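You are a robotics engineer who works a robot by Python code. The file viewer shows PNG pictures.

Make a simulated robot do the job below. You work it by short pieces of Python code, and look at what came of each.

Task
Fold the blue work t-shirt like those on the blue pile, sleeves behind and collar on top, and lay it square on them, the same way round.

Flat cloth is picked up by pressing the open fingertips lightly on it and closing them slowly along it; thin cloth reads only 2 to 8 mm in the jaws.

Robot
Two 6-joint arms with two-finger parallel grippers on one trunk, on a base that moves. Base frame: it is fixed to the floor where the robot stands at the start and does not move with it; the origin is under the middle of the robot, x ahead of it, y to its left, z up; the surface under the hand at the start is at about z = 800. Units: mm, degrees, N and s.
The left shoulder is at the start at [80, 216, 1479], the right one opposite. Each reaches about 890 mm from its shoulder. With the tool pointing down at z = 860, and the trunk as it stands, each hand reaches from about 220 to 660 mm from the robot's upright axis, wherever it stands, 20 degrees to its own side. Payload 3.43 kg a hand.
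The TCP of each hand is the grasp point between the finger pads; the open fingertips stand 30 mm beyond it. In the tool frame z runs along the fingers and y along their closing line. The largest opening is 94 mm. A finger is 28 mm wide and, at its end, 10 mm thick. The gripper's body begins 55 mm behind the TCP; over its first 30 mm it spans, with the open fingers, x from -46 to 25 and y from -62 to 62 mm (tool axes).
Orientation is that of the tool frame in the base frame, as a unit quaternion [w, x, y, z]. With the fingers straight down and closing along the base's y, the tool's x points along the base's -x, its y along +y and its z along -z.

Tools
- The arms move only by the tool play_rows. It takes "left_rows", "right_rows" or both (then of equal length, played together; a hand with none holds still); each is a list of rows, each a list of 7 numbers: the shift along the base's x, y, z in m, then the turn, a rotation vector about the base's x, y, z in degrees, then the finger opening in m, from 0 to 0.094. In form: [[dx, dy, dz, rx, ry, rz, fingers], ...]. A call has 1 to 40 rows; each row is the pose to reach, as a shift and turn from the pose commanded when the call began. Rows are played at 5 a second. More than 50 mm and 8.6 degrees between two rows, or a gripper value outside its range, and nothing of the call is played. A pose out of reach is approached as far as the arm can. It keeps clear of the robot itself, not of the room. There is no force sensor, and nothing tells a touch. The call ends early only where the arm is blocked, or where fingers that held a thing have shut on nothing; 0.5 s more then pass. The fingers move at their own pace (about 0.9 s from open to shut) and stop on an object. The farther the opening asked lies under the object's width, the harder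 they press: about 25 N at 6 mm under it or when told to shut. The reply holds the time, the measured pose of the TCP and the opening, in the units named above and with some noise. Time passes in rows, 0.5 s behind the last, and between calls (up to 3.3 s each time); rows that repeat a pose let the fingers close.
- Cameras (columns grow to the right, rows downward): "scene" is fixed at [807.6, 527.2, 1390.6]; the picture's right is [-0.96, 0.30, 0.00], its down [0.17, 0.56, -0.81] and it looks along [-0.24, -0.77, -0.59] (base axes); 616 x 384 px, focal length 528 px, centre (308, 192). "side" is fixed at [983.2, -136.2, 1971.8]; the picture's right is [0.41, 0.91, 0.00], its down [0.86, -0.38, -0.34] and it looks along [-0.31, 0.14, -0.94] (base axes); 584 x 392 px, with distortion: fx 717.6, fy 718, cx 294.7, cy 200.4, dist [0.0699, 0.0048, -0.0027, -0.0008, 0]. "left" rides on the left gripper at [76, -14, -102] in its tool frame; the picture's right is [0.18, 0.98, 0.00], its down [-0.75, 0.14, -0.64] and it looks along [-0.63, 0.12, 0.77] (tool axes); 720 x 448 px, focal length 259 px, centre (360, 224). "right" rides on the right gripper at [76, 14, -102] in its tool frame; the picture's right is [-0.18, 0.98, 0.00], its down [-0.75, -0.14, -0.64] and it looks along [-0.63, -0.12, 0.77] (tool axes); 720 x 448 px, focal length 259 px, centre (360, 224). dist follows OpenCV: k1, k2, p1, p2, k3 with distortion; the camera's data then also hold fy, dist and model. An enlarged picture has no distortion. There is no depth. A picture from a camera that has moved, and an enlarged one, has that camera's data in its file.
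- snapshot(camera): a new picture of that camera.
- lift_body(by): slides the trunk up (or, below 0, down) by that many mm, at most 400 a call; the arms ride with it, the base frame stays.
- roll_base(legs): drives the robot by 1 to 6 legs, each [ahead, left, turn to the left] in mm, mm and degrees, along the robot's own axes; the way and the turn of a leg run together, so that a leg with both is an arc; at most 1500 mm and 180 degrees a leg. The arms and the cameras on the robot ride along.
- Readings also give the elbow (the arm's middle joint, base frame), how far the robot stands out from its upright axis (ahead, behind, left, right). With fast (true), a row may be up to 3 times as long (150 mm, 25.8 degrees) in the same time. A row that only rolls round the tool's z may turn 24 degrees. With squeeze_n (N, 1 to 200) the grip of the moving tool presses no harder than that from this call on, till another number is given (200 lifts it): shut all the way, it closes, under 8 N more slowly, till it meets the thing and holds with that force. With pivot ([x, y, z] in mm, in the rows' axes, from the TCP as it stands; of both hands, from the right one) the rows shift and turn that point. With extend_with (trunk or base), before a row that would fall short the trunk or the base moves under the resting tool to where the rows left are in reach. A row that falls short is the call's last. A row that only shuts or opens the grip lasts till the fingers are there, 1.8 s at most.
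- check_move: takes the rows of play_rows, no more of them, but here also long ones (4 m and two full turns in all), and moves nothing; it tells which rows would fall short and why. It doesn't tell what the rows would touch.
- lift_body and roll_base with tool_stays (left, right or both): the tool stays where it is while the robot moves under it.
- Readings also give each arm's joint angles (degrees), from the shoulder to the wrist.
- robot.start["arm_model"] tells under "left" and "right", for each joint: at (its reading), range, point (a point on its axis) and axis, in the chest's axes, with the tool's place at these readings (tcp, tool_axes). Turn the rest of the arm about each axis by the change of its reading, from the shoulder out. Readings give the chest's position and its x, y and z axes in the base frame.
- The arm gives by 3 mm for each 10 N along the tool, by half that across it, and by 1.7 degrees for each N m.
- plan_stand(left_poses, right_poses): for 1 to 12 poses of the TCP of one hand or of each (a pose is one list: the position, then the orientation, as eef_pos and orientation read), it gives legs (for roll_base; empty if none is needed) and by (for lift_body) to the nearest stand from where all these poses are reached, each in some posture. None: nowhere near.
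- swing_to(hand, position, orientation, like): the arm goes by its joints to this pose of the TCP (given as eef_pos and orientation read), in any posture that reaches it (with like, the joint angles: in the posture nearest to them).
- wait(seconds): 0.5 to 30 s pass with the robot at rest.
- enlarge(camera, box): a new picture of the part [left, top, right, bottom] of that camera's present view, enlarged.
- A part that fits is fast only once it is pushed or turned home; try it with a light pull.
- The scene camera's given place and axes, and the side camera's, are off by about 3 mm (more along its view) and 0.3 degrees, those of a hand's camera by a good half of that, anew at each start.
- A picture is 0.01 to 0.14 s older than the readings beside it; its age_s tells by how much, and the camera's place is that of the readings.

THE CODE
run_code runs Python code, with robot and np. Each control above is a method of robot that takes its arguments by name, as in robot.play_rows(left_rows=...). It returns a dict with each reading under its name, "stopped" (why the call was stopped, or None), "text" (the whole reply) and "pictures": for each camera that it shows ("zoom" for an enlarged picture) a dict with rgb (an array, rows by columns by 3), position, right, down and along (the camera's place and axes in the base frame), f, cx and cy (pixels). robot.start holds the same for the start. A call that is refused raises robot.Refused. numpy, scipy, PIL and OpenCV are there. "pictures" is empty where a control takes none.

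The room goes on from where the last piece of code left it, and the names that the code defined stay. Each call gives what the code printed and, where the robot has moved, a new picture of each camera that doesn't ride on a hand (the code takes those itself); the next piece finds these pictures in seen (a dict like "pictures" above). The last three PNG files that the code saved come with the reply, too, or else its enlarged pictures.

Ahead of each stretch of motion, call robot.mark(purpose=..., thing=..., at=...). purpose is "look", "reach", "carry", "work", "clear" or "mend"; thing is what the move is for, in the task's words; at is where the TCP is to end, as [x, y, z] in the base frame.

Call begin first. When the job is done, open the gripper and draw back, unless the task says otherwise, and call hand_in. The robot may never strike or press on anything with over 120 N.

Request:
begin()

```text
The code runs in /workdir/runs/start0.
t: 0.0
left_eef_pos: [512.5, 145.5, 1034.1]
left_orientation: [-0.001, 0.0, 1.0, 0.0]
left_grip_width: 93.9
left_joint angles: [-9.2, 15.8, 0.0, 98.9, 0.0, -114.7, 9.2]
left_elbow: [212.0, 194.0, 1141.0]
right_eef_pos: [483.5, -243.4, 1011.7]
right_orientation: [0.0, -0.001, 1.0, -0.001]
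right_grip_width: 93.9
right_joint angles: [3.9, 9.6, 0.0, 103.1, -0.1, -112.7, -4.0]
right_elbow: [177.0, -222.0, 1128.0]
trunk travel left (down, up): [-811.0, 29.0]
robot x, y, heading: [1.0, -0.3, 0.2]
stands out: [560.0, 330.0, 300.0, 300.0]
chest position: [0.3, -0.0, 1479.2]
chest axes: [[1.0, 0.0, -0.0002], [0.0, 1.0, 0.0], [0.0002, 0.0, 1.0]]
at 0 s; pictures: scene, side
```

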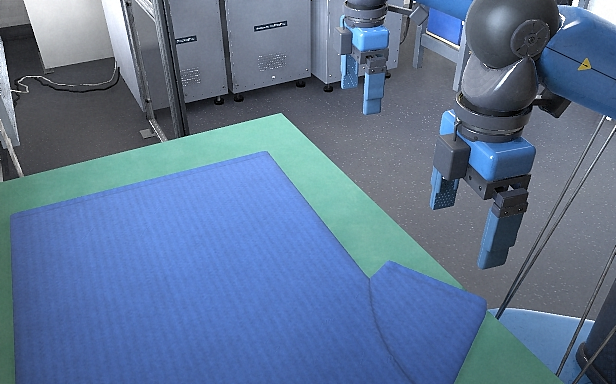

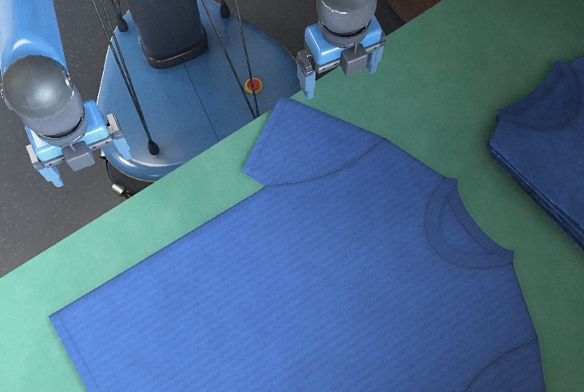

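```python
from PIL import Image
import cv2, json
print({k:(v if k not in('pictures','arm_model') else '...') for k,v in robot.start.items()})
print(robot.start['arm_model'])
P={}
for c in ['left','right','scene','side']:
    r=robot.snapshot(camera=c)
    P[c]=r['pictures'][c]
    print(c,{k:v for k,v in P[c].items() if k!='rgb'})
for c in ['left','right']:
    Image.fromarray(P[c]['rgb']).resize((1440,896),Image.LANCZOS).save(c+'.png')
Image.fromarray(P['side']['rgb']).resize((584*2,392*2),Image.LANCZOS).save('side.png')
```

```text
{'stopped': None, 'text': 't: 0.0\nleft_eef_pos: [512.5, 145.5, 1034.1]\nleft_orientation: [-0.001, 0.0, 1.0, 0.0]\nleft_grip_width: 93.9\nleft_joint angles: [-9.2, 15.8, 0.0, 98.9, 0.0, -114.7, 9.2]\nleft_elbow: [212.0, 194.0, 1141.0]\nright_eef_pos: [483.5, -243.4, 1011.7]\nright_orientation: [0.0, -0.001, 1.0, -0.001]\nright_grip_width: 93.9\nright_joint angles: [3.9, 9.6, 0.0, 103.1, -0.1, -112.7, -4.0]\nright_elbow: [177.0, -222.0, 1128.0]\ntrunk travel left (down, up): [-811.0, 29.0]\nrobot x, y, heading: [1.0, -0.3, 0.2]\nstands out: [560.0, 330.0, 300.0, 300.0]\nchest position: [0.3, -0.0, 1479.2]\nchest axes: [[1.0, 0.0, -0.0002], [0.0, 1.0, 0.0], [0.0002, 0.0, 1.0]]', 't': 0.0, 'left_eef_pos': [512.5, 145.5, 1034.1], 'left_orientation': [-0.001, 0.0, 1.0, 0.0], 'left_grip_width': 93.9, 'left_joint angles': [-9.2, 15.8, 0.0, 98.9, 0.0, -114.7, 9.2], 'left_elbow': [212.0, 194.0, 1141.0], 'right_eef_pos': [483.5, -243.4, 1011.7], 'right_orientation': [0.0, -0.001, 1.0, -0.001], 'right_grip_width': 93.9, 'right_joint angles': [3.9, 9.6, 0.0, 103.1, -0.1, -112.7, -4.0], 'right_elbow': [177.0, -222.0, 1128.0], 'trunk travel left (down, up)': [-811.0, 29.0], 'robot x, y, heading': [1.0, -0.3, 0.2], 'stands out': [560.0, 330.0, 300.0, 300.0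], 'chest position': [0.3, -0.0, 1479.2], 'chest axes': [[1.0, 0.0, -0.0002], [0.0, 1.0, 0.0], [0.0002, 0.0, 1.0]], 'pictures': '...', 'arm_model': '...'}
{'left': {'at': [-9.21, 15.76, 0.0, 98.87, 0.01, -114.69, 9.24], 'range': [[-107.0, 107.0], [-66.0, 124.0], [0.0, 0.0], [2.0, 147.0], [-164.0, 164.0], [-115.0, 115.0], [-172.0, 172.0]], 'point': [[79.6, 215.7, 102.1], [79.7, 215.7, 0.2], [108.8, 210.9, -104.4], [212.1, 194.2, -338.5], [318.5, 176.9, -329.8], [512.2, 145.5, -239.7], [512.1, 145.5, -309.7]], 'axis': [[-0.0002, 0.0, 1.0], [-0.1601, -0.9871, 0.0], [0.0, 0.0, 0.0], [-0.1601, -0.9871, 0.0], [-0.8972, 0.1455, -0.417], [-0.1601, -0.9871, 0.0001], [0.0009, 0.0, 1.0]], 'slides': [False, False, False, False, False, False, False], 'tcp': [512.0, 145.5, -444.7], 'tool_axes': [[-1.0, -0.0004, 0.0009], [-0.0004, 1.0, 0.0], [-0.0009, 0.0, -1.0]]}, 'right': {'at': [3.9, 9.63, 0.0, 103.12, -0.09, -112.75, -4.03], 'range': [[-107.0, 107.0], [-66.0, 124.0], [0.0, 0.0], [2.0, 147.0], [-164.0, 164.0], [-115.0, 115.0], [-172.0, 172.0]], 'point': [[79.6, -215.6, 102.1], [79.7, -215.6, 0.2], [97.8, -216.8, -107.0], [176.6, -222.2, -350.9], [284.4, -229.6, -345.7], [483.1, -243.1, -262.1], [483.1, -243.2, -332.1]], 'axis': [[0.0002, 0.0, -1.0], [-0.068, -0.9977, 0.0], [0.0, 0.0, 0.0], [-0.068, -0.9977, 0.0], [0.92, -0.0627, 0.3869], [-0.0686, -0.9976, 0.0015], [0.0002, -0.0015, -1.0]], 'slides': [False, False, False, False, False, False, False], 'tcp': [483.1, -243.4, -467.1], 'tool_axes': [[-1.0, -0.0017, -0.0002], [-0.0017, 1.0, -0.0015], [0.0002, -0.0015, -1.0]]}}
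left {'position': array([ 435. ,  130.7, 1137.4]), 'right': array([-1.842e-01,  9.829e-01, -2.000e-04]), 'down': array([0.7543, 0.1415, 0.641 ]), 'along': array([ 0.6302,  0.1179, -0.7675]), 'f': 259.4, 'cx': 360.0, 'cy': 224.0, 'age_s': 0.121}
right {'position': array([ 406.9, -229.8, 1113.4]), 'right': array([ 0.1827,  0.9831, -0.002 ]), 'down': array([ 0.7537, -0.1388,  0.6423]), 'along': array([ 0.6313, -0.1188, -0.7664]), 'f': 259.4, 'cx': 360.0, 'cy': 224.0, 'age_s': 0.13}
scene {'position': array([ 807.6,  527.2, 1390.6]), 'right': array([-0.9551,  0.2963,  0.    ]), 'down': array([ 0.1745,  0.5627, -0.808 ]), 'along': array([-0.2394, -0.7718, -0.5891]), 'f': 527.5, 'cx': 308.0, 'cy': 192.0, 'age_s': 0.119}
side {'position': array([ 983.2, -136.2, 1971.8]), 'right': array([0.4078, 0.9131, 0.    ]), 'down': array([ 0.8585, -0.3834, -0.3406]), 'along': array([-0.311 ,  0.1389, -0.9402]), 'f': 717.6, 'cx': 294.7, 'cy': 200.4, 'fy': 718.0, 'dist': array([ 0.0699,  0.0048, -0.0027, -0.0008,  0.    ]), 'model': 'radial', 'age_s': 0.12}
at 0 s; pictures: left.png, right.png, side.png
```

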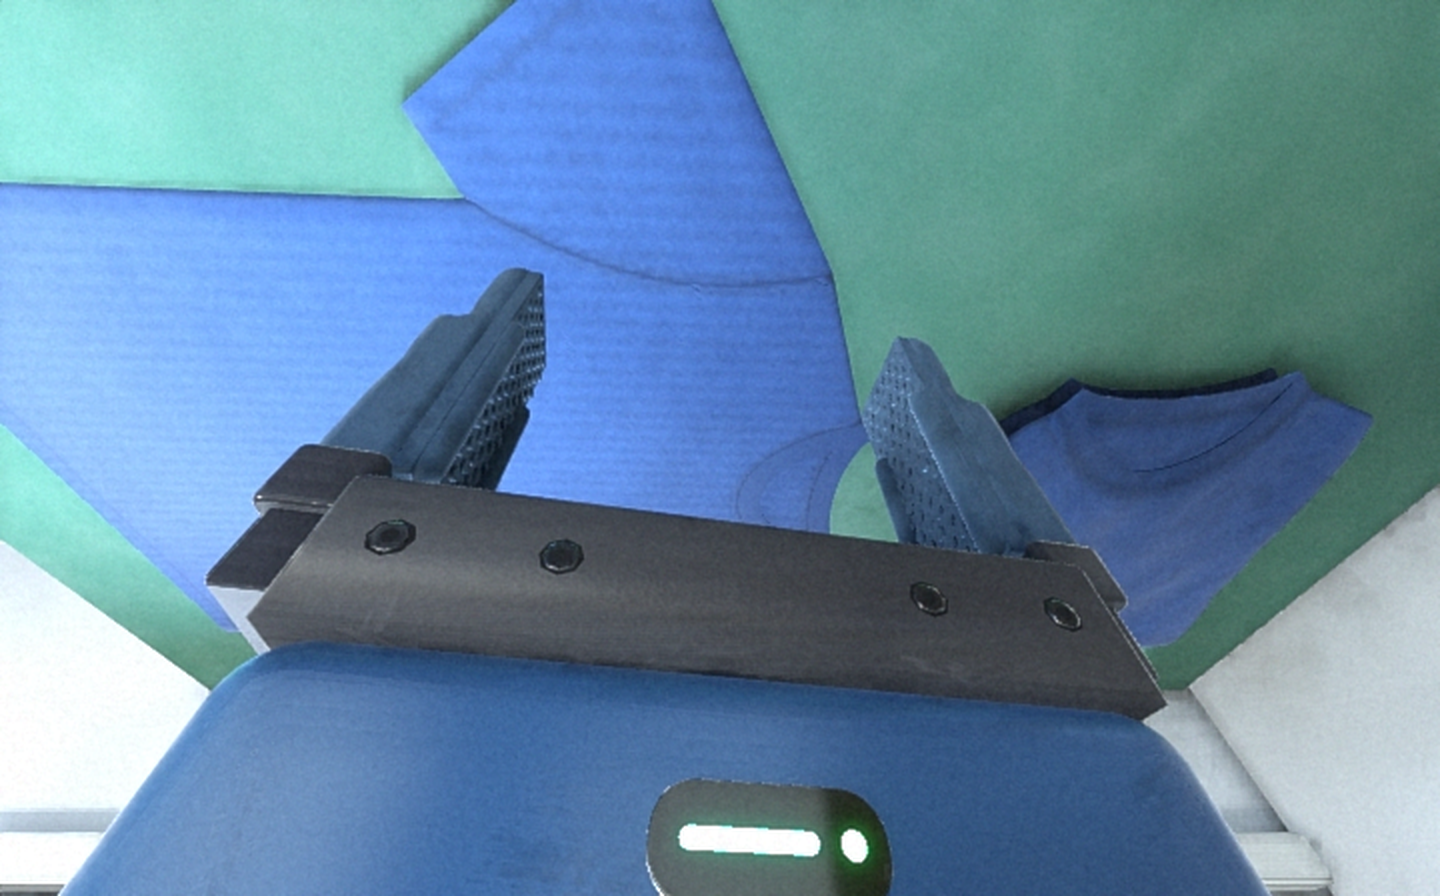

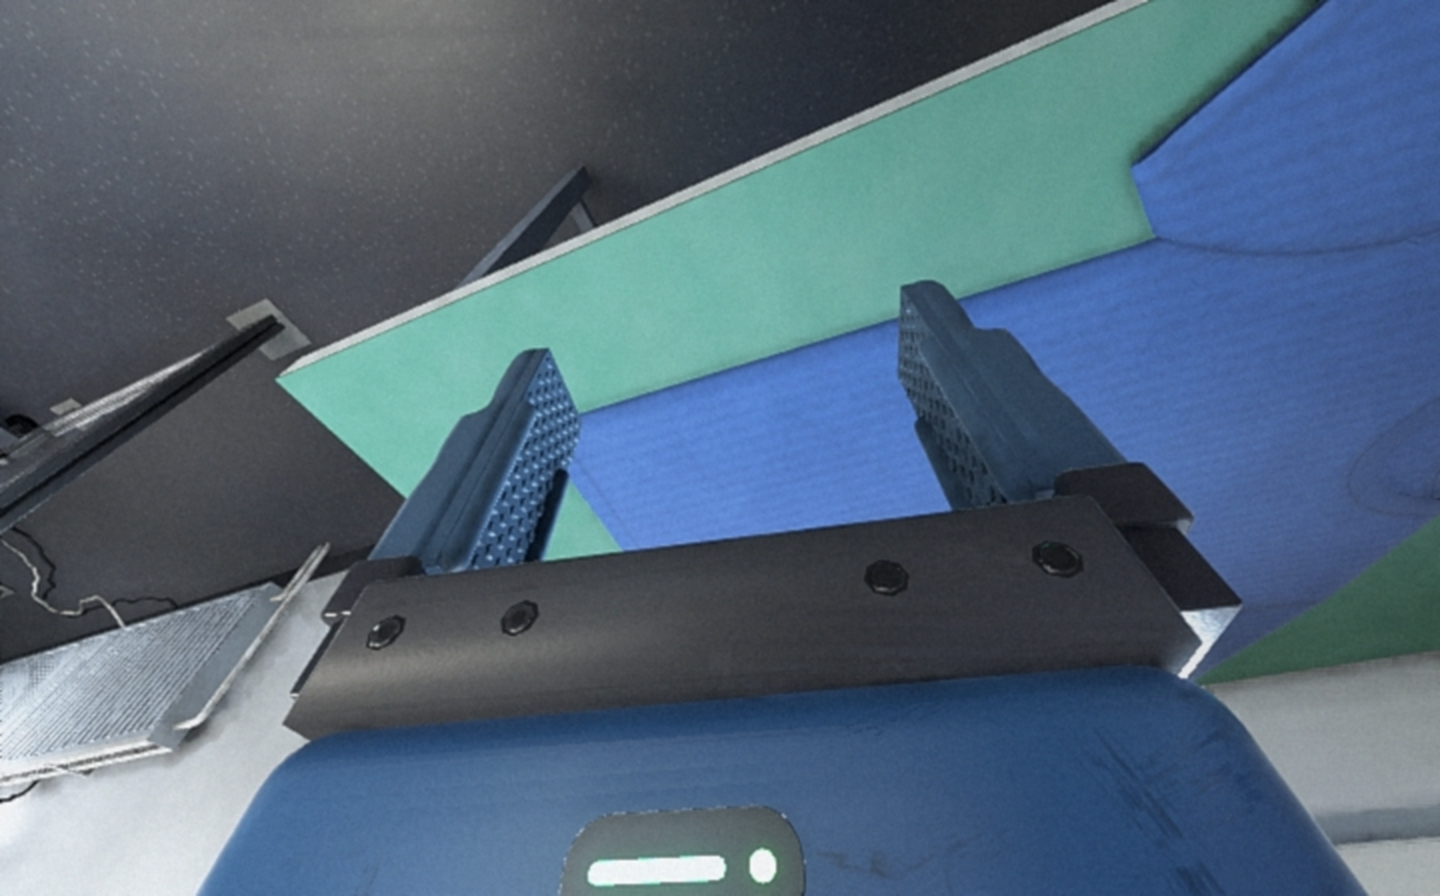

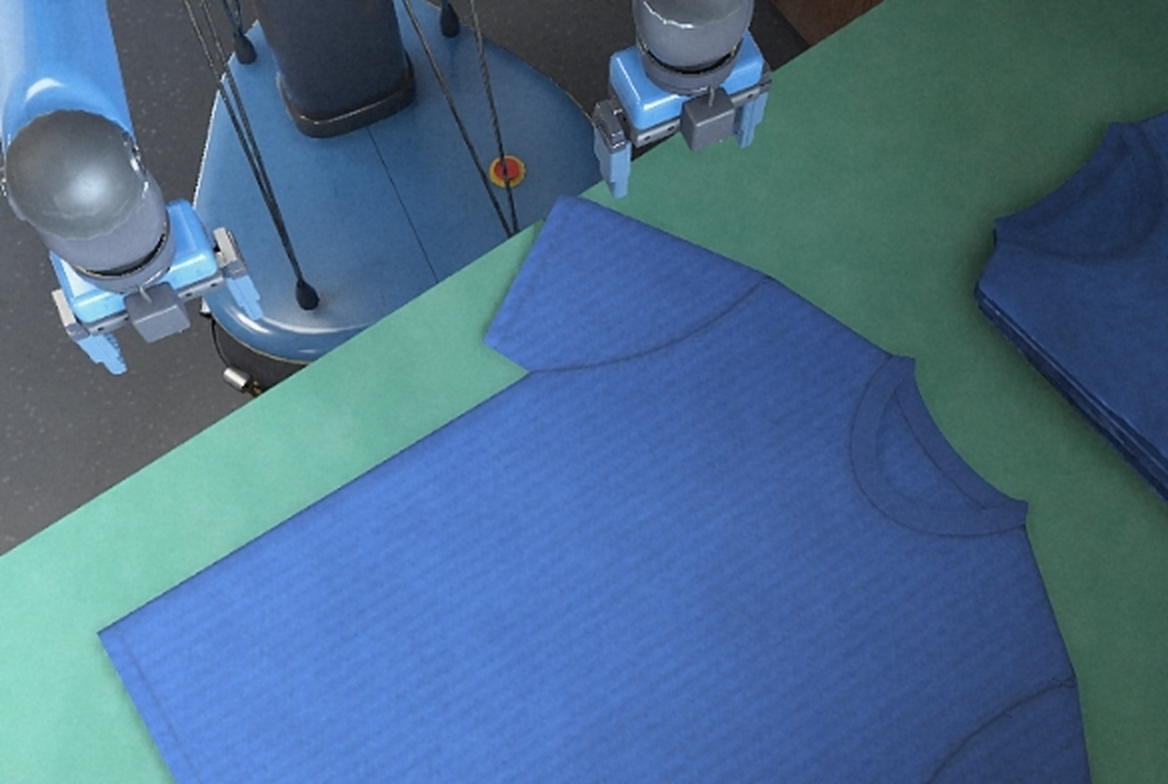

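```python
def proj(p, X):
    X=np.asarray(X,float)
    d=X-np.asarray(p['position'])
    z=d@p['along']; x=(d@p['right'])/z; y=(d@p['down'])/z
    if p.get('dist') is not None:
        k1,k2,p1,p2,k3=p['dist']; r2=x*x+y*y
        f=1+k1*r2+k2*r2**2+k3*r2**3
        x,y=x*f+2*p1*x*y+p2*(r2+2*x*x), y*f+p1*(r2+2*y*y)+2*p2*x*y
    u=p['f']*x+p['cx']; v=p.get('fy',p['f'])*y+p['cy']
    u=np.where(z>1,u,-1e4)
    return np.stack([u,v],-1)
def ray(p,u,v):
    x=(u-p['cx'])/p['f']; y=(v-p['cy'])/p.get('fy',p['f'])
    if p.get('dist') is not None:
        K=np.array([[p['f'],0,p['cx']],[0,p.get('fy',p['f']),p['cy']],[0,0,1.]])
        x,y=cv2.undistortPoints(np.array([[[u,v]]],float),K,np.array(p['dist'],float))[0,0]
    d=x*np.asarray(p['right'])+y*np.asarray(p['down'])+np.asarray(p['along'])
    return d/np.linalg.norm(d)
def bp(p,u,v,z=800):
    d=ray(p,u,v); o=np.asarray(p['position'])
    return o+d*(z-o[2])/d[2]
def tri(obs):
    A=np.zeros((3,3));b=np.zeros(3)
    for p,u,v in obs:
        d=ray(p,u,v);M=np.eye(3)-np.outer(d,d);A+=M;b+=M@np.asarray(p['position'])
    X=np.linalg.solve(A,b)
    return X,[np.round(proj(p,X)-[u,v],1) for p,u,v in obs]
def ortho(p,z=800,xr=(200,1300),yr=(-700,900),s=1.0,grid=100):
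    # picture: up = +x, left = +y
    H=int((xr[1]-xr[0])*s);W=int((yr[1]-yr[0])*s)
    xs=xr[1]-(np.arange(H)+.5)/s; ys=yr[1]-(np.arange(W)+.5)/s
    X=np.stack([np.repeat(xs[:,None],W,1),np.repeat(ys[None],H,0),np.full((H,W),float(z))],-1)
    uv=proj(p,X).astype(np.float32)-0.5
    im=cv2.remap(p['rgb'],uv[...,0],uv[...,1],cv2.INTER_CUBIC)
    im=np.ascontiguousarray(im)
    if grid:
        ov=im.copy()
        for x in range(int(np.ceil(xr[0]/grid))*grid,xr[1]+1,grid):
            r=int((xr[1]-x)*s); cv2.line(ov,(0,r),(W,r),(255,255,255),1)
        for y in range(int(np.ceil(yr[0]/grid))*grid,yr[1]+1,grid):
            c=int((yr[1]-y)*s); cv2.line(ov,(c,0),(c,H),(255,255,255),1)
        im=cv2.addWeighted(im,.75,ov,.25,0)
        for x in range(int(np.ceil(xr[0]/grid))*grid,xr[1]+1,grid):
            r=int((xr[1]-x)*s); cv2.putText(im,str(x),(2,r-2),0,.45,(255,255,0),1)
        for y in range(int(np.ceil(yr[0]/grid))*grid,yr[1]+1,grid):
            c=int((yr[1]-y)*s); cv2.putText(im,str(y),(c+2,12),0,.45,(255,255,0),1)
    return im
def save(im,n): Image.fromarray(im).save(n)
P0=dict(P)
for c in ['side','scene','left']:
    save(ortho(P[c],s=0.9),'o_'+c+'.png')
```

```text
at 0 s; pictures: o_side.png, o_scene.png, o_left.png
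```

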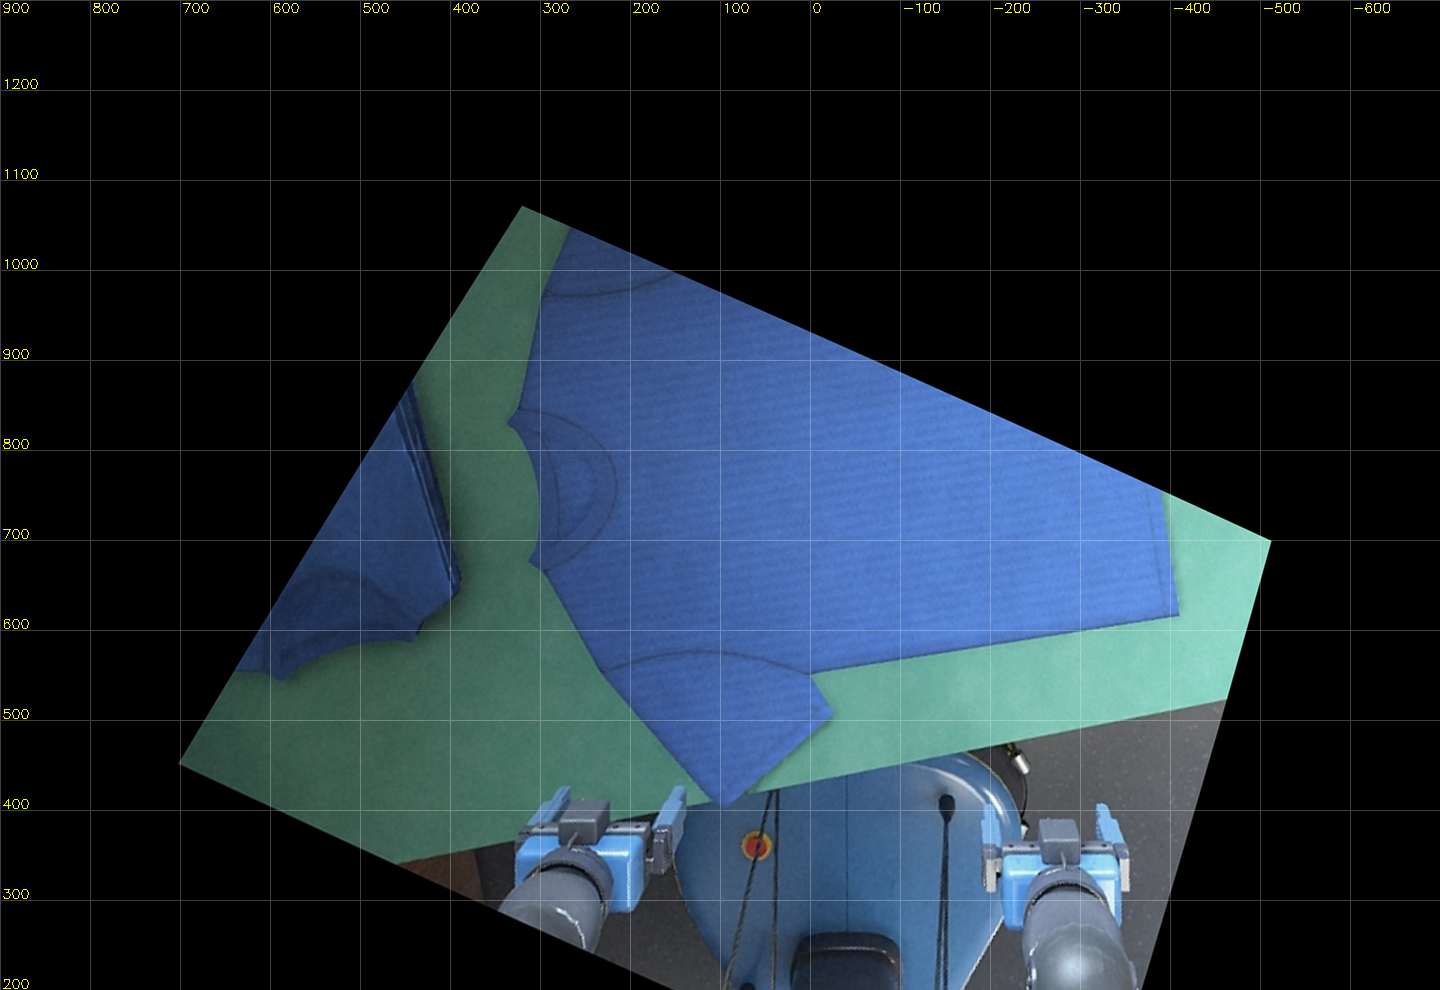

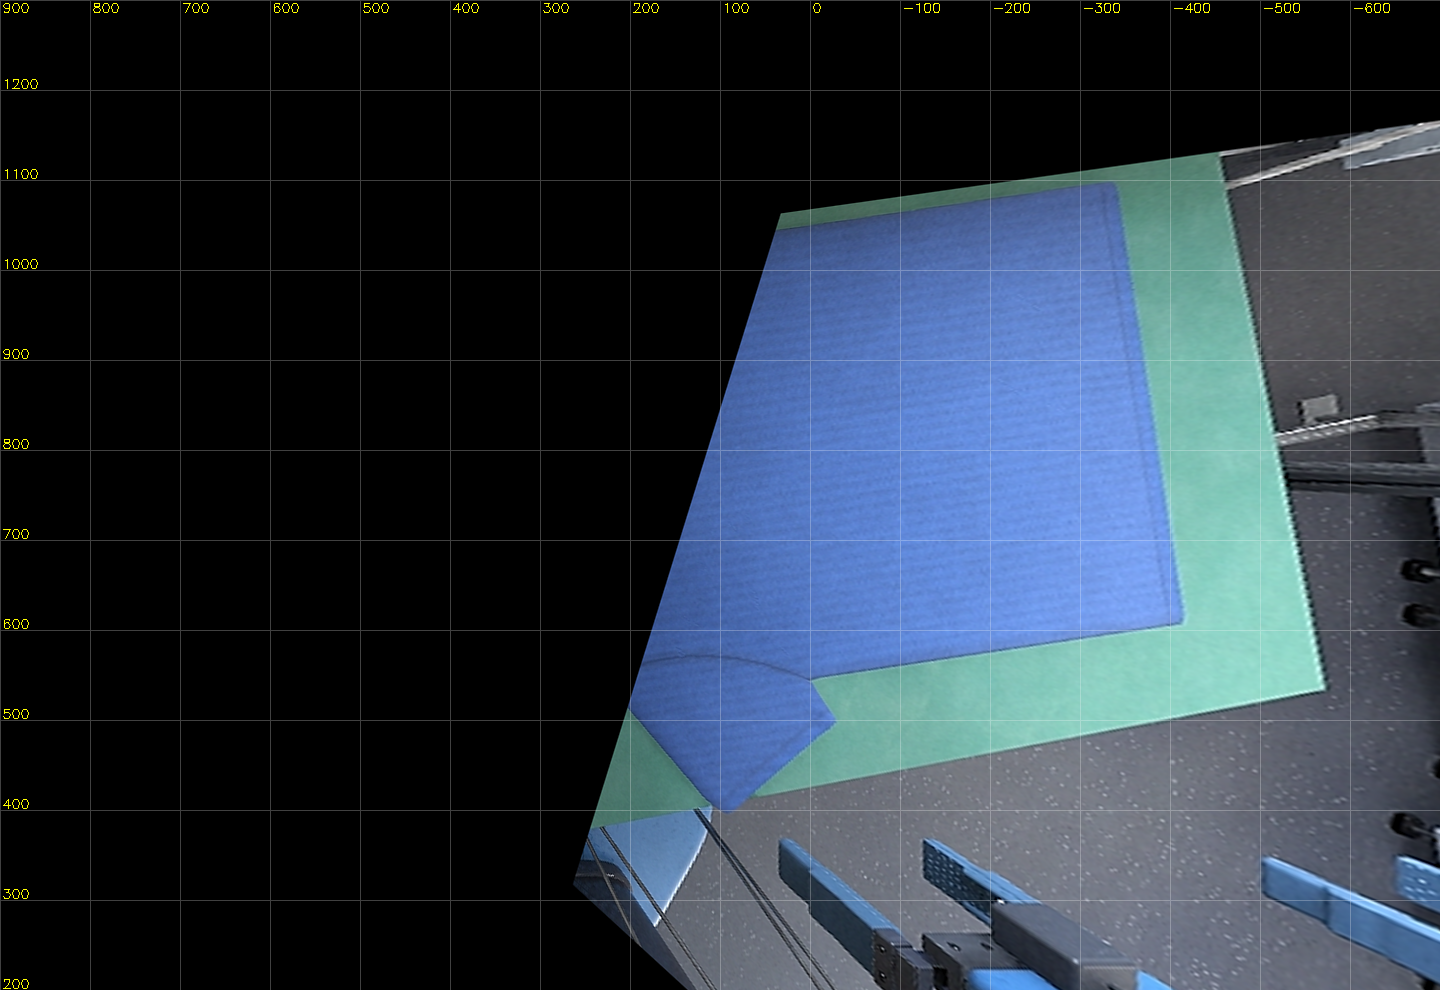

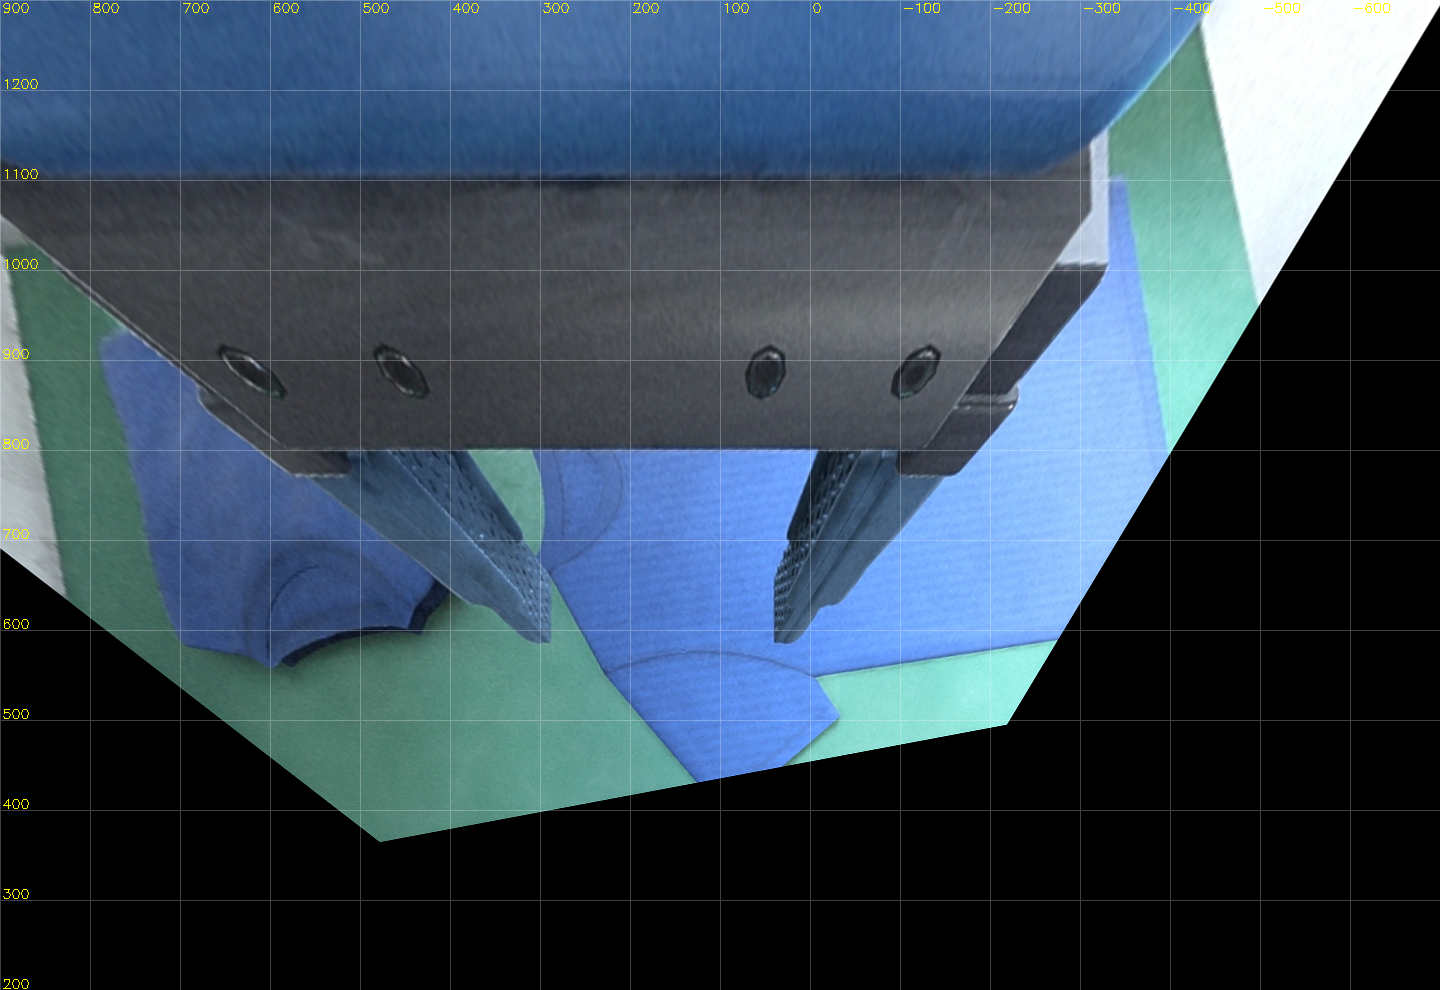

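```python
Z={}
Z['col']=robot.enlarge(camera='side',box=[400,160,540,290])['pictures']['zoom']
Z['pile']=robot.enlarge(camera='side',box=[464,40,584,260])['pictures']['zoom']
Z['pileL']=robot.enlarge(camera='left',box=[480,160,720,350])['pictures']['zoom']
for k in Z: print(k,Z[k]['rgb'].shape,{a:b for a,b in Z[k].items() if a!='rgb'})
```

```text
col (391, 584, 3) {'position': array([ 983.2, -136.2, 1971.8]), 'right': array([0.4078, 0.9131, 0.    ]), 'down': array([ 0.8585, -0.3834, -0.3406]), 'along': array([-0.311 ,  0.1389, -0.9402]), 'f': 2165.3, 'cx': -234.3, 'cy': 121.4, 'age_s': 0.12}
pile (391, 584, 3) {'position': array([ 983.2, -136.2, 1971.8]), 'right': array([0.4078, 0.9131, 0.    ]), 'down': array([ 0.8585, -0.3834, -0.3406]), 'along': array([-0.311 ,  0.1389, -0.9402]), 'f': 1286.6, 'cx': 49.0, 'cy': 284.7, 'age_s': 0.12}
pileL (448, 720, 3) {'position': array([ 435. ,  130.7, 1137.4]), 'right': array([-1.842e-01,  9.829e-01, -2.000e-04]), 'down': array([0.7543, 0.1415, 0.641 ]), 'along': array([ 0.6302,  0.1179, -0.7675]), 'f': 611.6, 'cx': -128.8, 'cy': 150.9, 'age_s': 0.121}
at 0 s; pictures: 006_zoom.png, 007_zoom.png, 008_zoom.png
```

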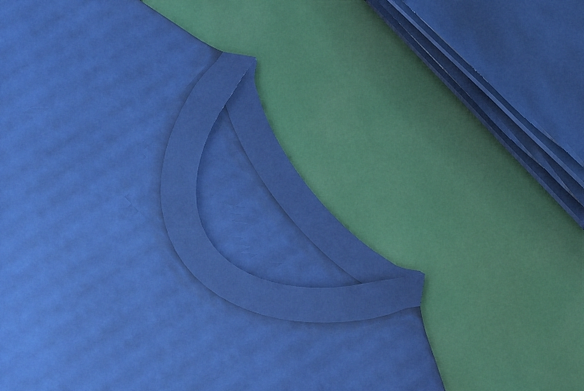

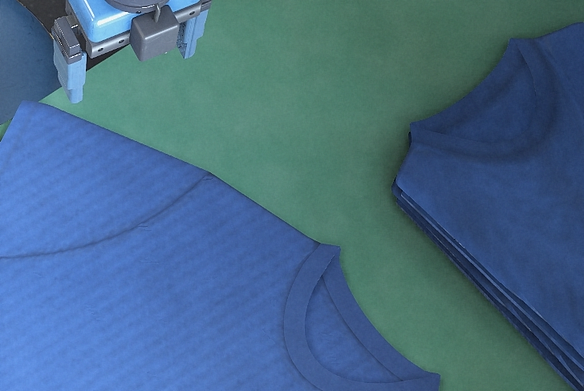

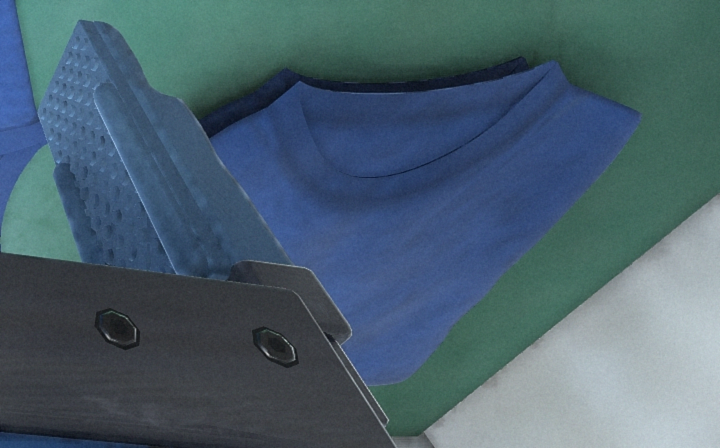

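```python
Z['slv']=robot.enlarge(camera='scene',box=[380,250,500,330])['pictures']['zoom']
Z['hem']=robot.enlarge(camera='side',box=[30,290,130,360])['pictures']['zoom']
Z['slvR']=robot.enlarge(camera='right',box=[540,0,720,130])['pictures']['zoom']
```

```text
at 0 s; pictures: 009_zoom.png, 010_zoom.png, 011_zoom.png
```

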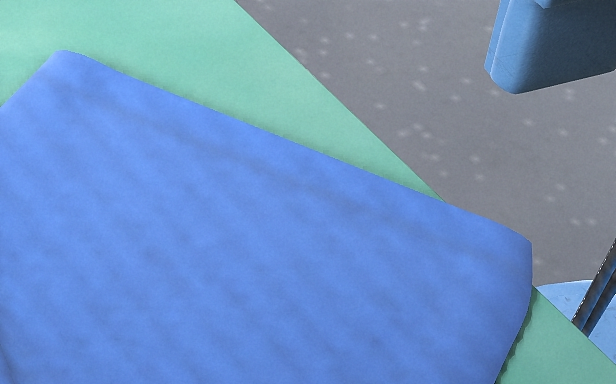

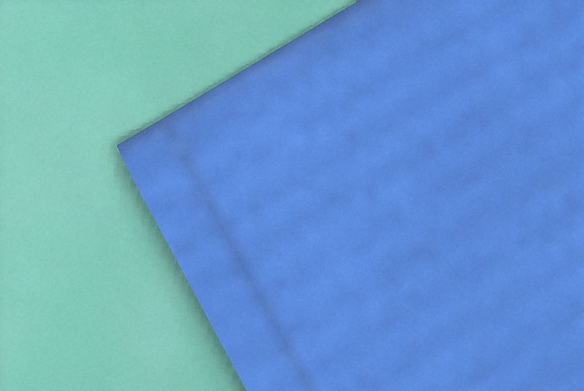

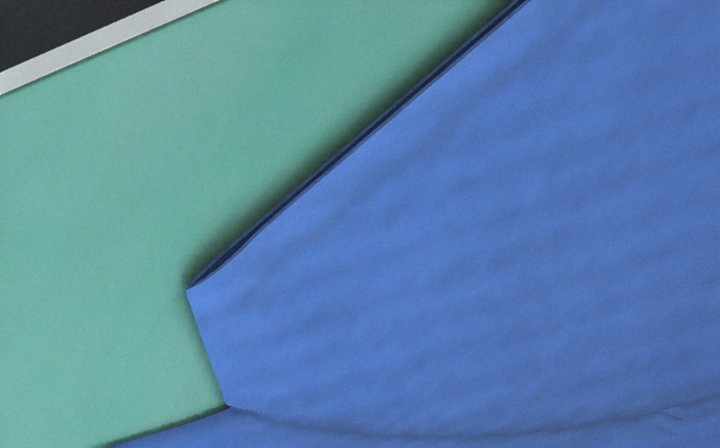

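```python
def crop(p,box,k,name):
    im=Image.fromarray(p['rgb']).crop(box).resize(((box[2]-box[0])*k,(box[3]-box[1])*k),Image.BICUBIC)
    im.save(name)
# enlarged pixel picks
obs_slvcorner=[(Z['slvR'],187,290),(Z['slv'],60,48),(P['left'],402/2,103/2),(P['side'],485/2,341/2)]
print('sleeve low corner',tri(obs_slvcorner))
print('armpit',tri([(Z['slvR'],229,406),(P['left'],466/2,198/2),(P['side'],527/2,372/2),(P['scene'],370,279)]))
print('hem near',tri([(Z['hem'],117,146),(P['scene'],268,151)]))
print('table corner',tri([(P['right'],277/2,378/2),(P['scene'],282,113)]))
print('pile collar R',tri([(Z['pile'],411,123),(Z['pileL'],301,81)]))
print('pile collar L',tri([(Z['pile'],511,39),(Z['pileL'],556,61)]))
for z in (800,):
    print(bp(P['right'],277/2,378/2,z),bp(P['scene'],282,113,z))
save(ortho(Z['pileL'],z=830,xr=(450,1000),yr=(330,880),s=1.6,grid=50),'a.png')
save(ortho(Z['pile'],z=830,xr=(450,1000),yr=(330,880),s=1.6,grid=50),'b.png')
save(ortho(P['right'],z=800,xr=(200,1500),yr=(-700,1100),s=0.8),'c.png')
```

```text
sleeve low corner (array([505.35929928, -26.6123818 , 805.85823775]), [array([  5.5, -13. ]), array([-12. ,  -2.2]), array([3.9, 4.3]), array([-1.8, -1.6])])
armpit (array([547.35518334,  -1.21021513, 802.24644405]), [array([-1.6, -8.7]), array([2.2, 1.5]), array([ 0. , -1.4]), array([-2.6, -1.3])])
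hem near (array([ 610.34681121, -410.83246823,  800.06023847]), [array([ -6.3, -16.1]), array([-2.2,  0.9])])
table corner (array([ 537.07270534, -559.26061552,  810.32825161]), [array([ 1.8, -2.3]), array([-0.9, -1.4])])
pile collar R (array([592.60060158, 433.79044127, 817.33759753]), [array([-0.7,  1. ]), array([2.3, 0.2])])
pile collar L (array([550.68635293, 575.00945377, 818.23983142]), [array([-0.2,  0.6]), array([ 1.5, -0. ])])
[ 544.42893081 -575.66045476  800.        ] [ 531.96781064 -571.34866119  800.        ]
at 0 s; pictures: a.png, b.png, c.png
```

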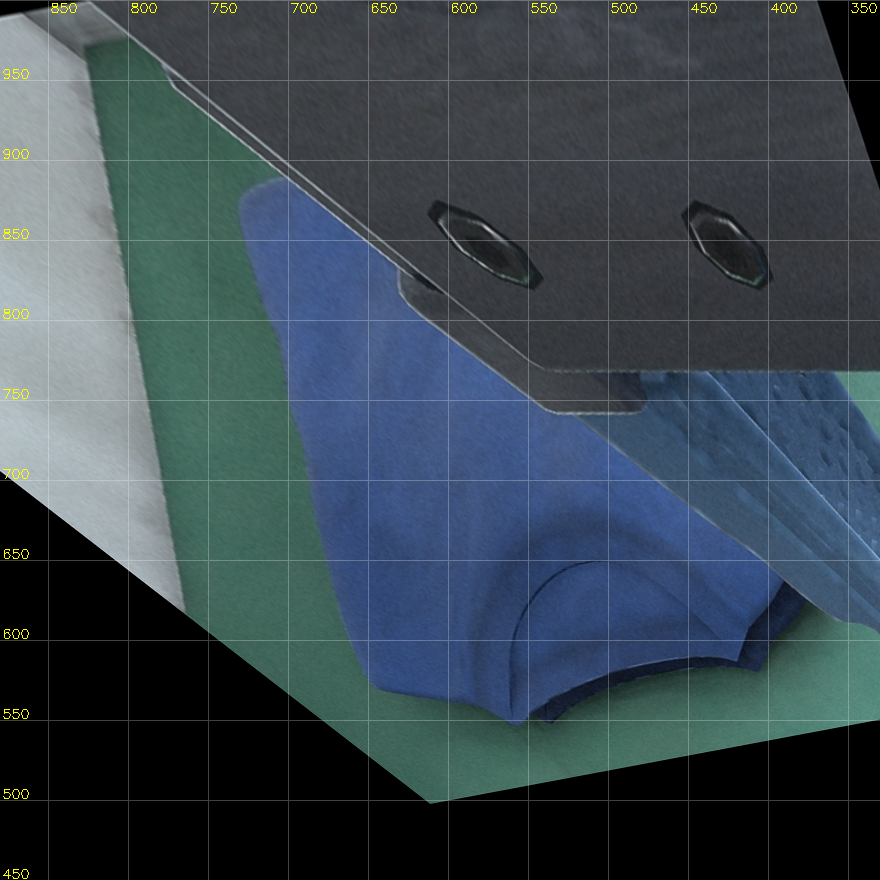

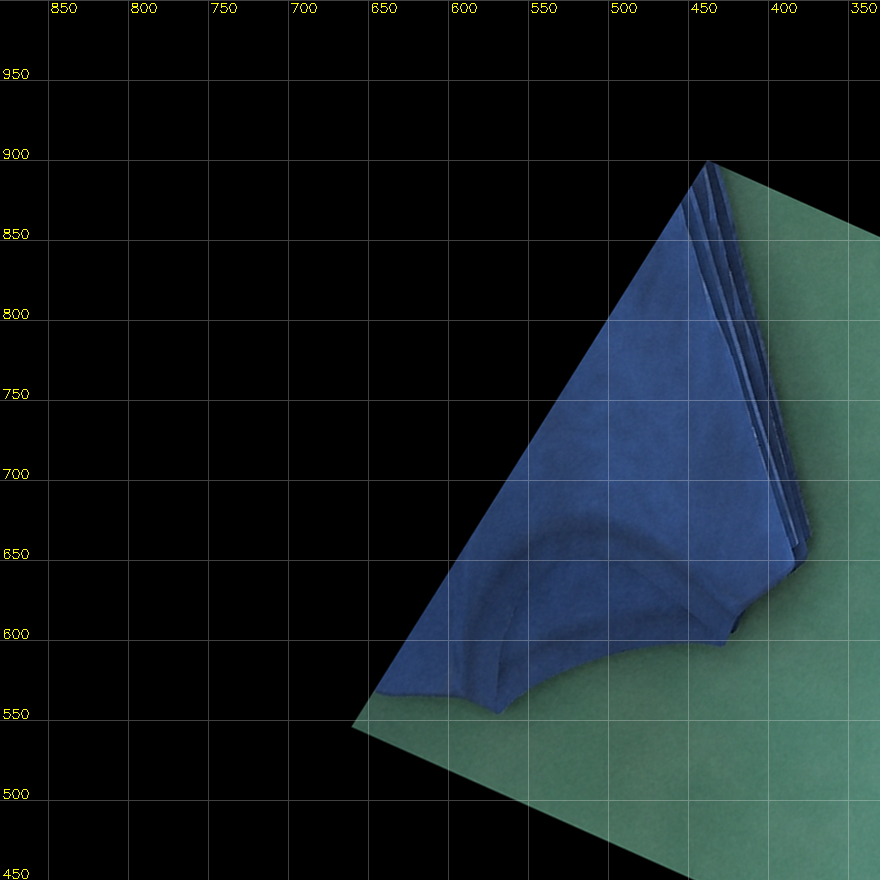

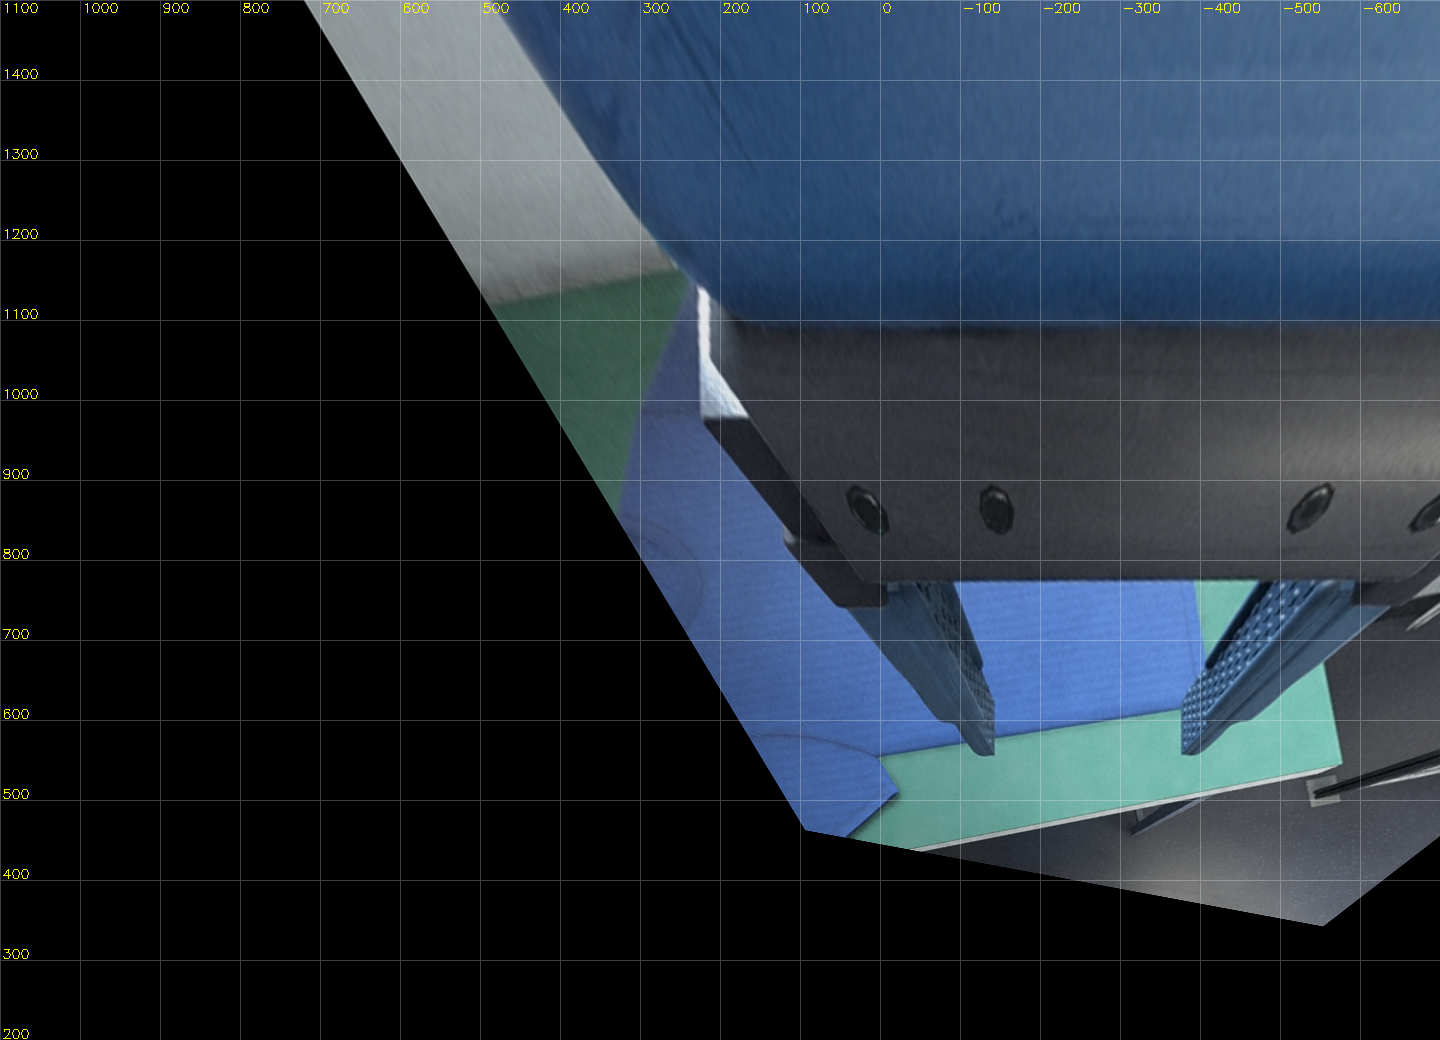

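```python
Z['base']=robot.enlarge(camera='side',box=[70,0,330,200])['pictures']['zoom']
Z['brown']=robot.enlarge(camera='side',box=[340,0,480,90])['pictures']['zoom']
Z['slvR2']=robot.enlarge(camera='right',box=[555,25,635,95])['pictures']['zoom']
```

```text
at 0 s; pictures: 012_zoom.png, 013_zoom.png, 014_zoom.png
```

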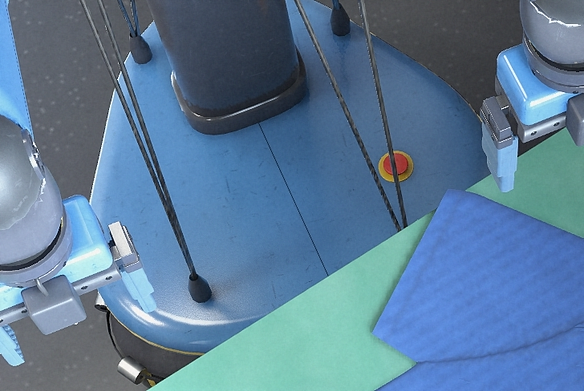

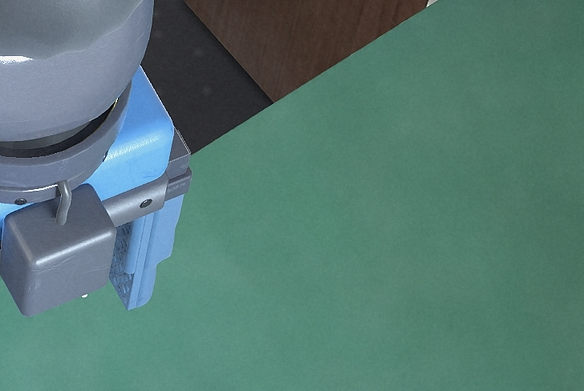

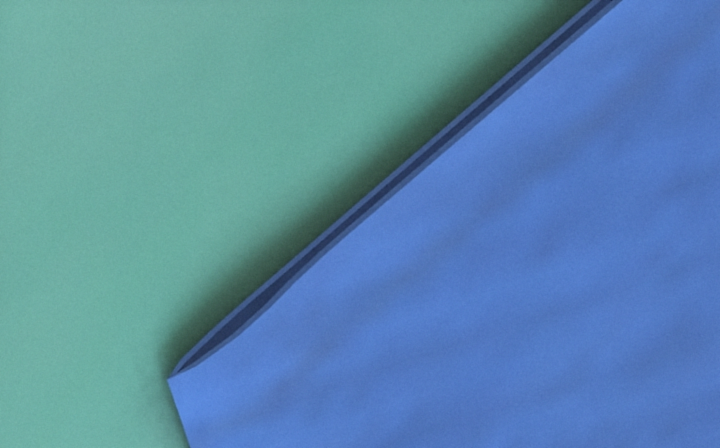

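```python
Z['stay']=robot.enlarge(camera='scene',box=[400,100,616,384])['pictures']['zoom']
Z['leg']=robot.enlarge(camera='right',box=[100,40,360,220])['pictures']['zoom']
Z['wall']=robot.enlarge(camera='left',box=[540,220,720,448])['pictures']['zoom']
```

```text
at 0 s; pictures: 015_zoom.png, 016_zoom.png, 017_zoom.png
```

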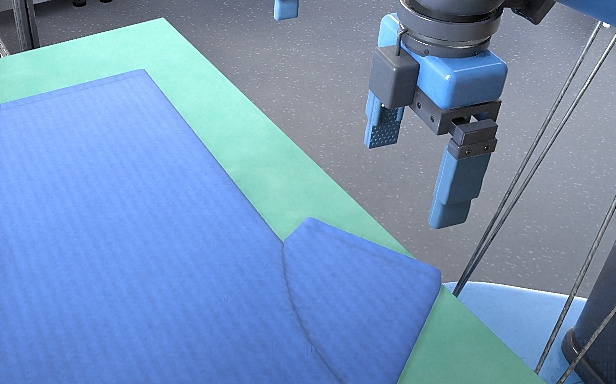

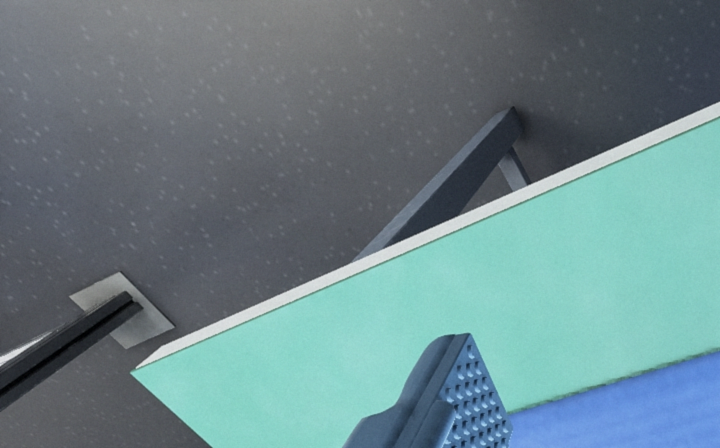

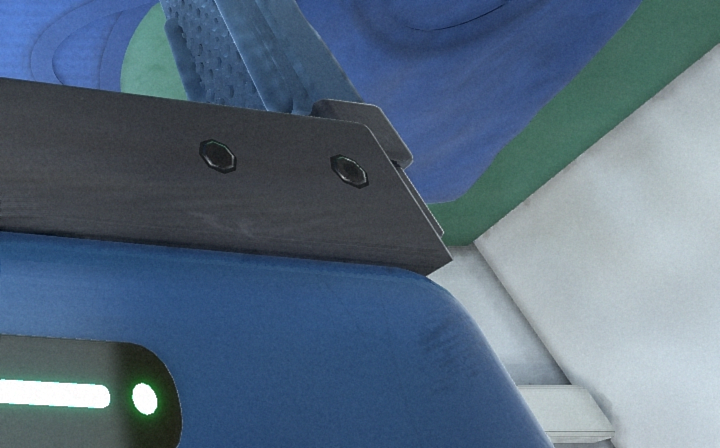

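```python
TH=np.radians(10.6)
def T(X):
    X=np.asarray(X,float); return np.round(np.array([X[0]*np.cos(TH)+X[1]*np.sin(TH),-X[0]*np.sin(TH)+X[1]*np.cos(TH),X[2]]),1)
for uv in [(186,0),(274,103),(428,3)]:
    print('brown',uv,bp(Z['brown'],*uv,z=0).round(),T(bp(Z['brown'],*uv,z=0)))
print('leg foot',T(bp(Z['leg'],513,108,0)),T(bp(Z['leg'],524,134,0)))
print('frame foot',T(bp(Z['leg'],128,298,0)))
for p,uv in [(Z['brown'],(192,155)),(Z['brown'],(438,0)),(P['side'],(0,277)),(P['scene'],(282,113)),(P['scene'],(575,383)),(P['right'],(277/2,378/2)),(Z['wall'],(475,243)),(Z['wall'],(719,45)),(Z['wall'],(445,246)),(P['right'],(719,325)),(P['left'],(105,345))]:
    print('edge',T(bp(p,*uv,800)))
# stays: planes through side camera & scene camera
def plane(p,a,b):
    n=np.cross(ray(p,*a),ray(p,*b)); n/=np.linalg.norm(n); return n,n@p['position']
def lineat(pl1,pl2,z):
    return np.linalg.solve(np.array([pl1[0],pl2[0],[0,0,1.]]),[pl1[1],pl2[1],z]).round()
sR1=plane(Z['base'],(193,272),(81,0)); sR2=plane(Z['base'],(193,272),(101,0))
sL1=plane(Z['base'],(404,228),(297,0)); sL2=plane(Z['base'],(405,228),(360,0))
cR1=plane(Z['stay'],(455,292),(601,22)); cR2=plane(Z['stay'],(457,292),(612,38))
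cL1=plane(Z['stay'],(538,372),(614,200)); 
for nm,a,b in [('R11',sR1,cR1),('R22',sR2,cR2),('R12',sR1,cR2),('R21',sR2,cR1),('L1',sL1,cL1),('L2',sL2,cL1)]:
    print(nm,[lineat(a,b,z) for z in (300,500,780,1000)])
print('col base',bp(Z['base'],260,123,300).round(),bp(Z['base'],260,123,400).round())
```

```text
brown (186, 0) [-182.  702.    0.] [-49.6 723.6   0. ]
brown (274, 103) [-71. 722.   0.] [ 63.  722.7   0. ]
brown (428, 3) [-103.  872.   -0.] [ 59.2 876.1  -0. ]
leg foot [ 473.3 -630.8    0. ] [ 511.8 -633.7    0. ]
frame foot [  491.7 -1466.6     0. ]
edge [420.  254.6 800. ]
edge [418.5 397.8 800. ]
edge [ 426.5 -550.4  800. ]
edge [ 417.8 -659.5  800. ]
edge [404.9 175.6 800. ]
edge [ 429.2 -666.   800. ]
edge [1162.8  697.   800. ]
edge [777.6 696.9 800. ]
edge [1171.8  659.8  800. ]
edge [1188.5  273.3  800. ]
edge [1171.6 -659.7  800. ]
R11 [array([ 132., -158.,  300.]), array([  95., -155.,  500.]), array([  44., -151.,  780.]), array([   3., -148., 1000.])]
R22 [array([ 132., -158.,  300.]), array([  94., -147.,  500.]), array([  41., -132.,  780.]), array([  -2., -120., 1000.])]
R12 [array([ 133., -158.,  300.]), array([  83., -155.,  500.]), array([  14., -151.,  780.]), array([ -41., -148., 1000.])]
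R21 [array([ 131., -158.,  300.]), array([ 104., -148.,  500.]), array([  67., -133.,  780.]), array([  37., -122., 1000.])]
L1 [array([207., 116., 300.]), array([169.,  87., 500.]), array([115.,  46., 780.]), array([  73.,   13., 1000.])]
L2 [array([203., 113., 300.]), array([196., 106., 500.]), array([188.,  97., 780.]), array([ 181.,   89., 1000.])]
col base [-42.   1. 300.] [ 20.  -7. 400.]
at 0 s; pictures: none, as the robot has not moved
```

```python
def ortho2(p,z,c,ang,ar,br,s=1.5,grid=50):
    # frame with origin c; a axis at angle ang (picture up), b axis to its left (picture left)
    ea=np.array([np.cos(np.radians(ang)),np.sin(np.radians(ang)),0]); eb=np.array([-ea[1],ea[0],0])
    H=int((ar[1]-ar[0])*s);W=int((br[1]-br[0])*s)
    A=ar[1]-(np.arange(H)+.5)/s; B=br[1]-(np.arange(W)+.5)/s
    X=np.array([c[0],c[1],z])+A[:,None,None]*ea+B[None,:,None]*eb
    uv=proj(p,X).astype(np.float32)-0.5
    im=np.ascontiguousarray(cv2.remap(p['rgb'],uv[...,0],uv[...,1],cv2.INTER_CUBIC))
    if grid:
        ov=im.copy()
        As=range(int(np.ceil(ar[0]/grid))*grid,ar[1]+1,grid);Bs=range(int(np.ceil(br[0]/grid))*grid,br[1]+1,grid)
        for x in As: r=int((ar[1]-x)*s); cv2.line(ov,(0,r),(W,r),(255,255,255),1)
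        for y in Bs: k=int((br[1]-y)*s); cv2.line(ov,(k,0),(k,H),(255,255,255),1)
        im=cv2.addWeighted(im,.8,ov,.2,0)
        for x in As: r=int((ar[1]-x)*s); cv2.putText(im,str(x),(2,r-2),0,.4,(255,255,0),1)
        for y in Bs: k=int((br[1]-y)*s); cv2.putText(im,str(y),(k+2,12),0,.4,(255,255,0),1)
    return im
a=ortho2(Z['pileL'],819,(571.6,504.4),16.5,(-50,450),(-200,200),1.8)
b=ortho2(Z['pile'],819,(571.6,504.4),16.5,(-50,450),(-200,200),1.8)
save(np.hstack([a,b]),'a.png')
SC=(753,324);SA=8.4
save(ortho2(P['side'],804,SC,SA,(-420,420),(-760,60),1.3),'b.png')
save(ortho2(P['scene'],804,SC,SA,(-420,420),(-760,60),1.3),'c.png')
```

```text
at 0 s; pictures: a.png, b.png, c.png
```

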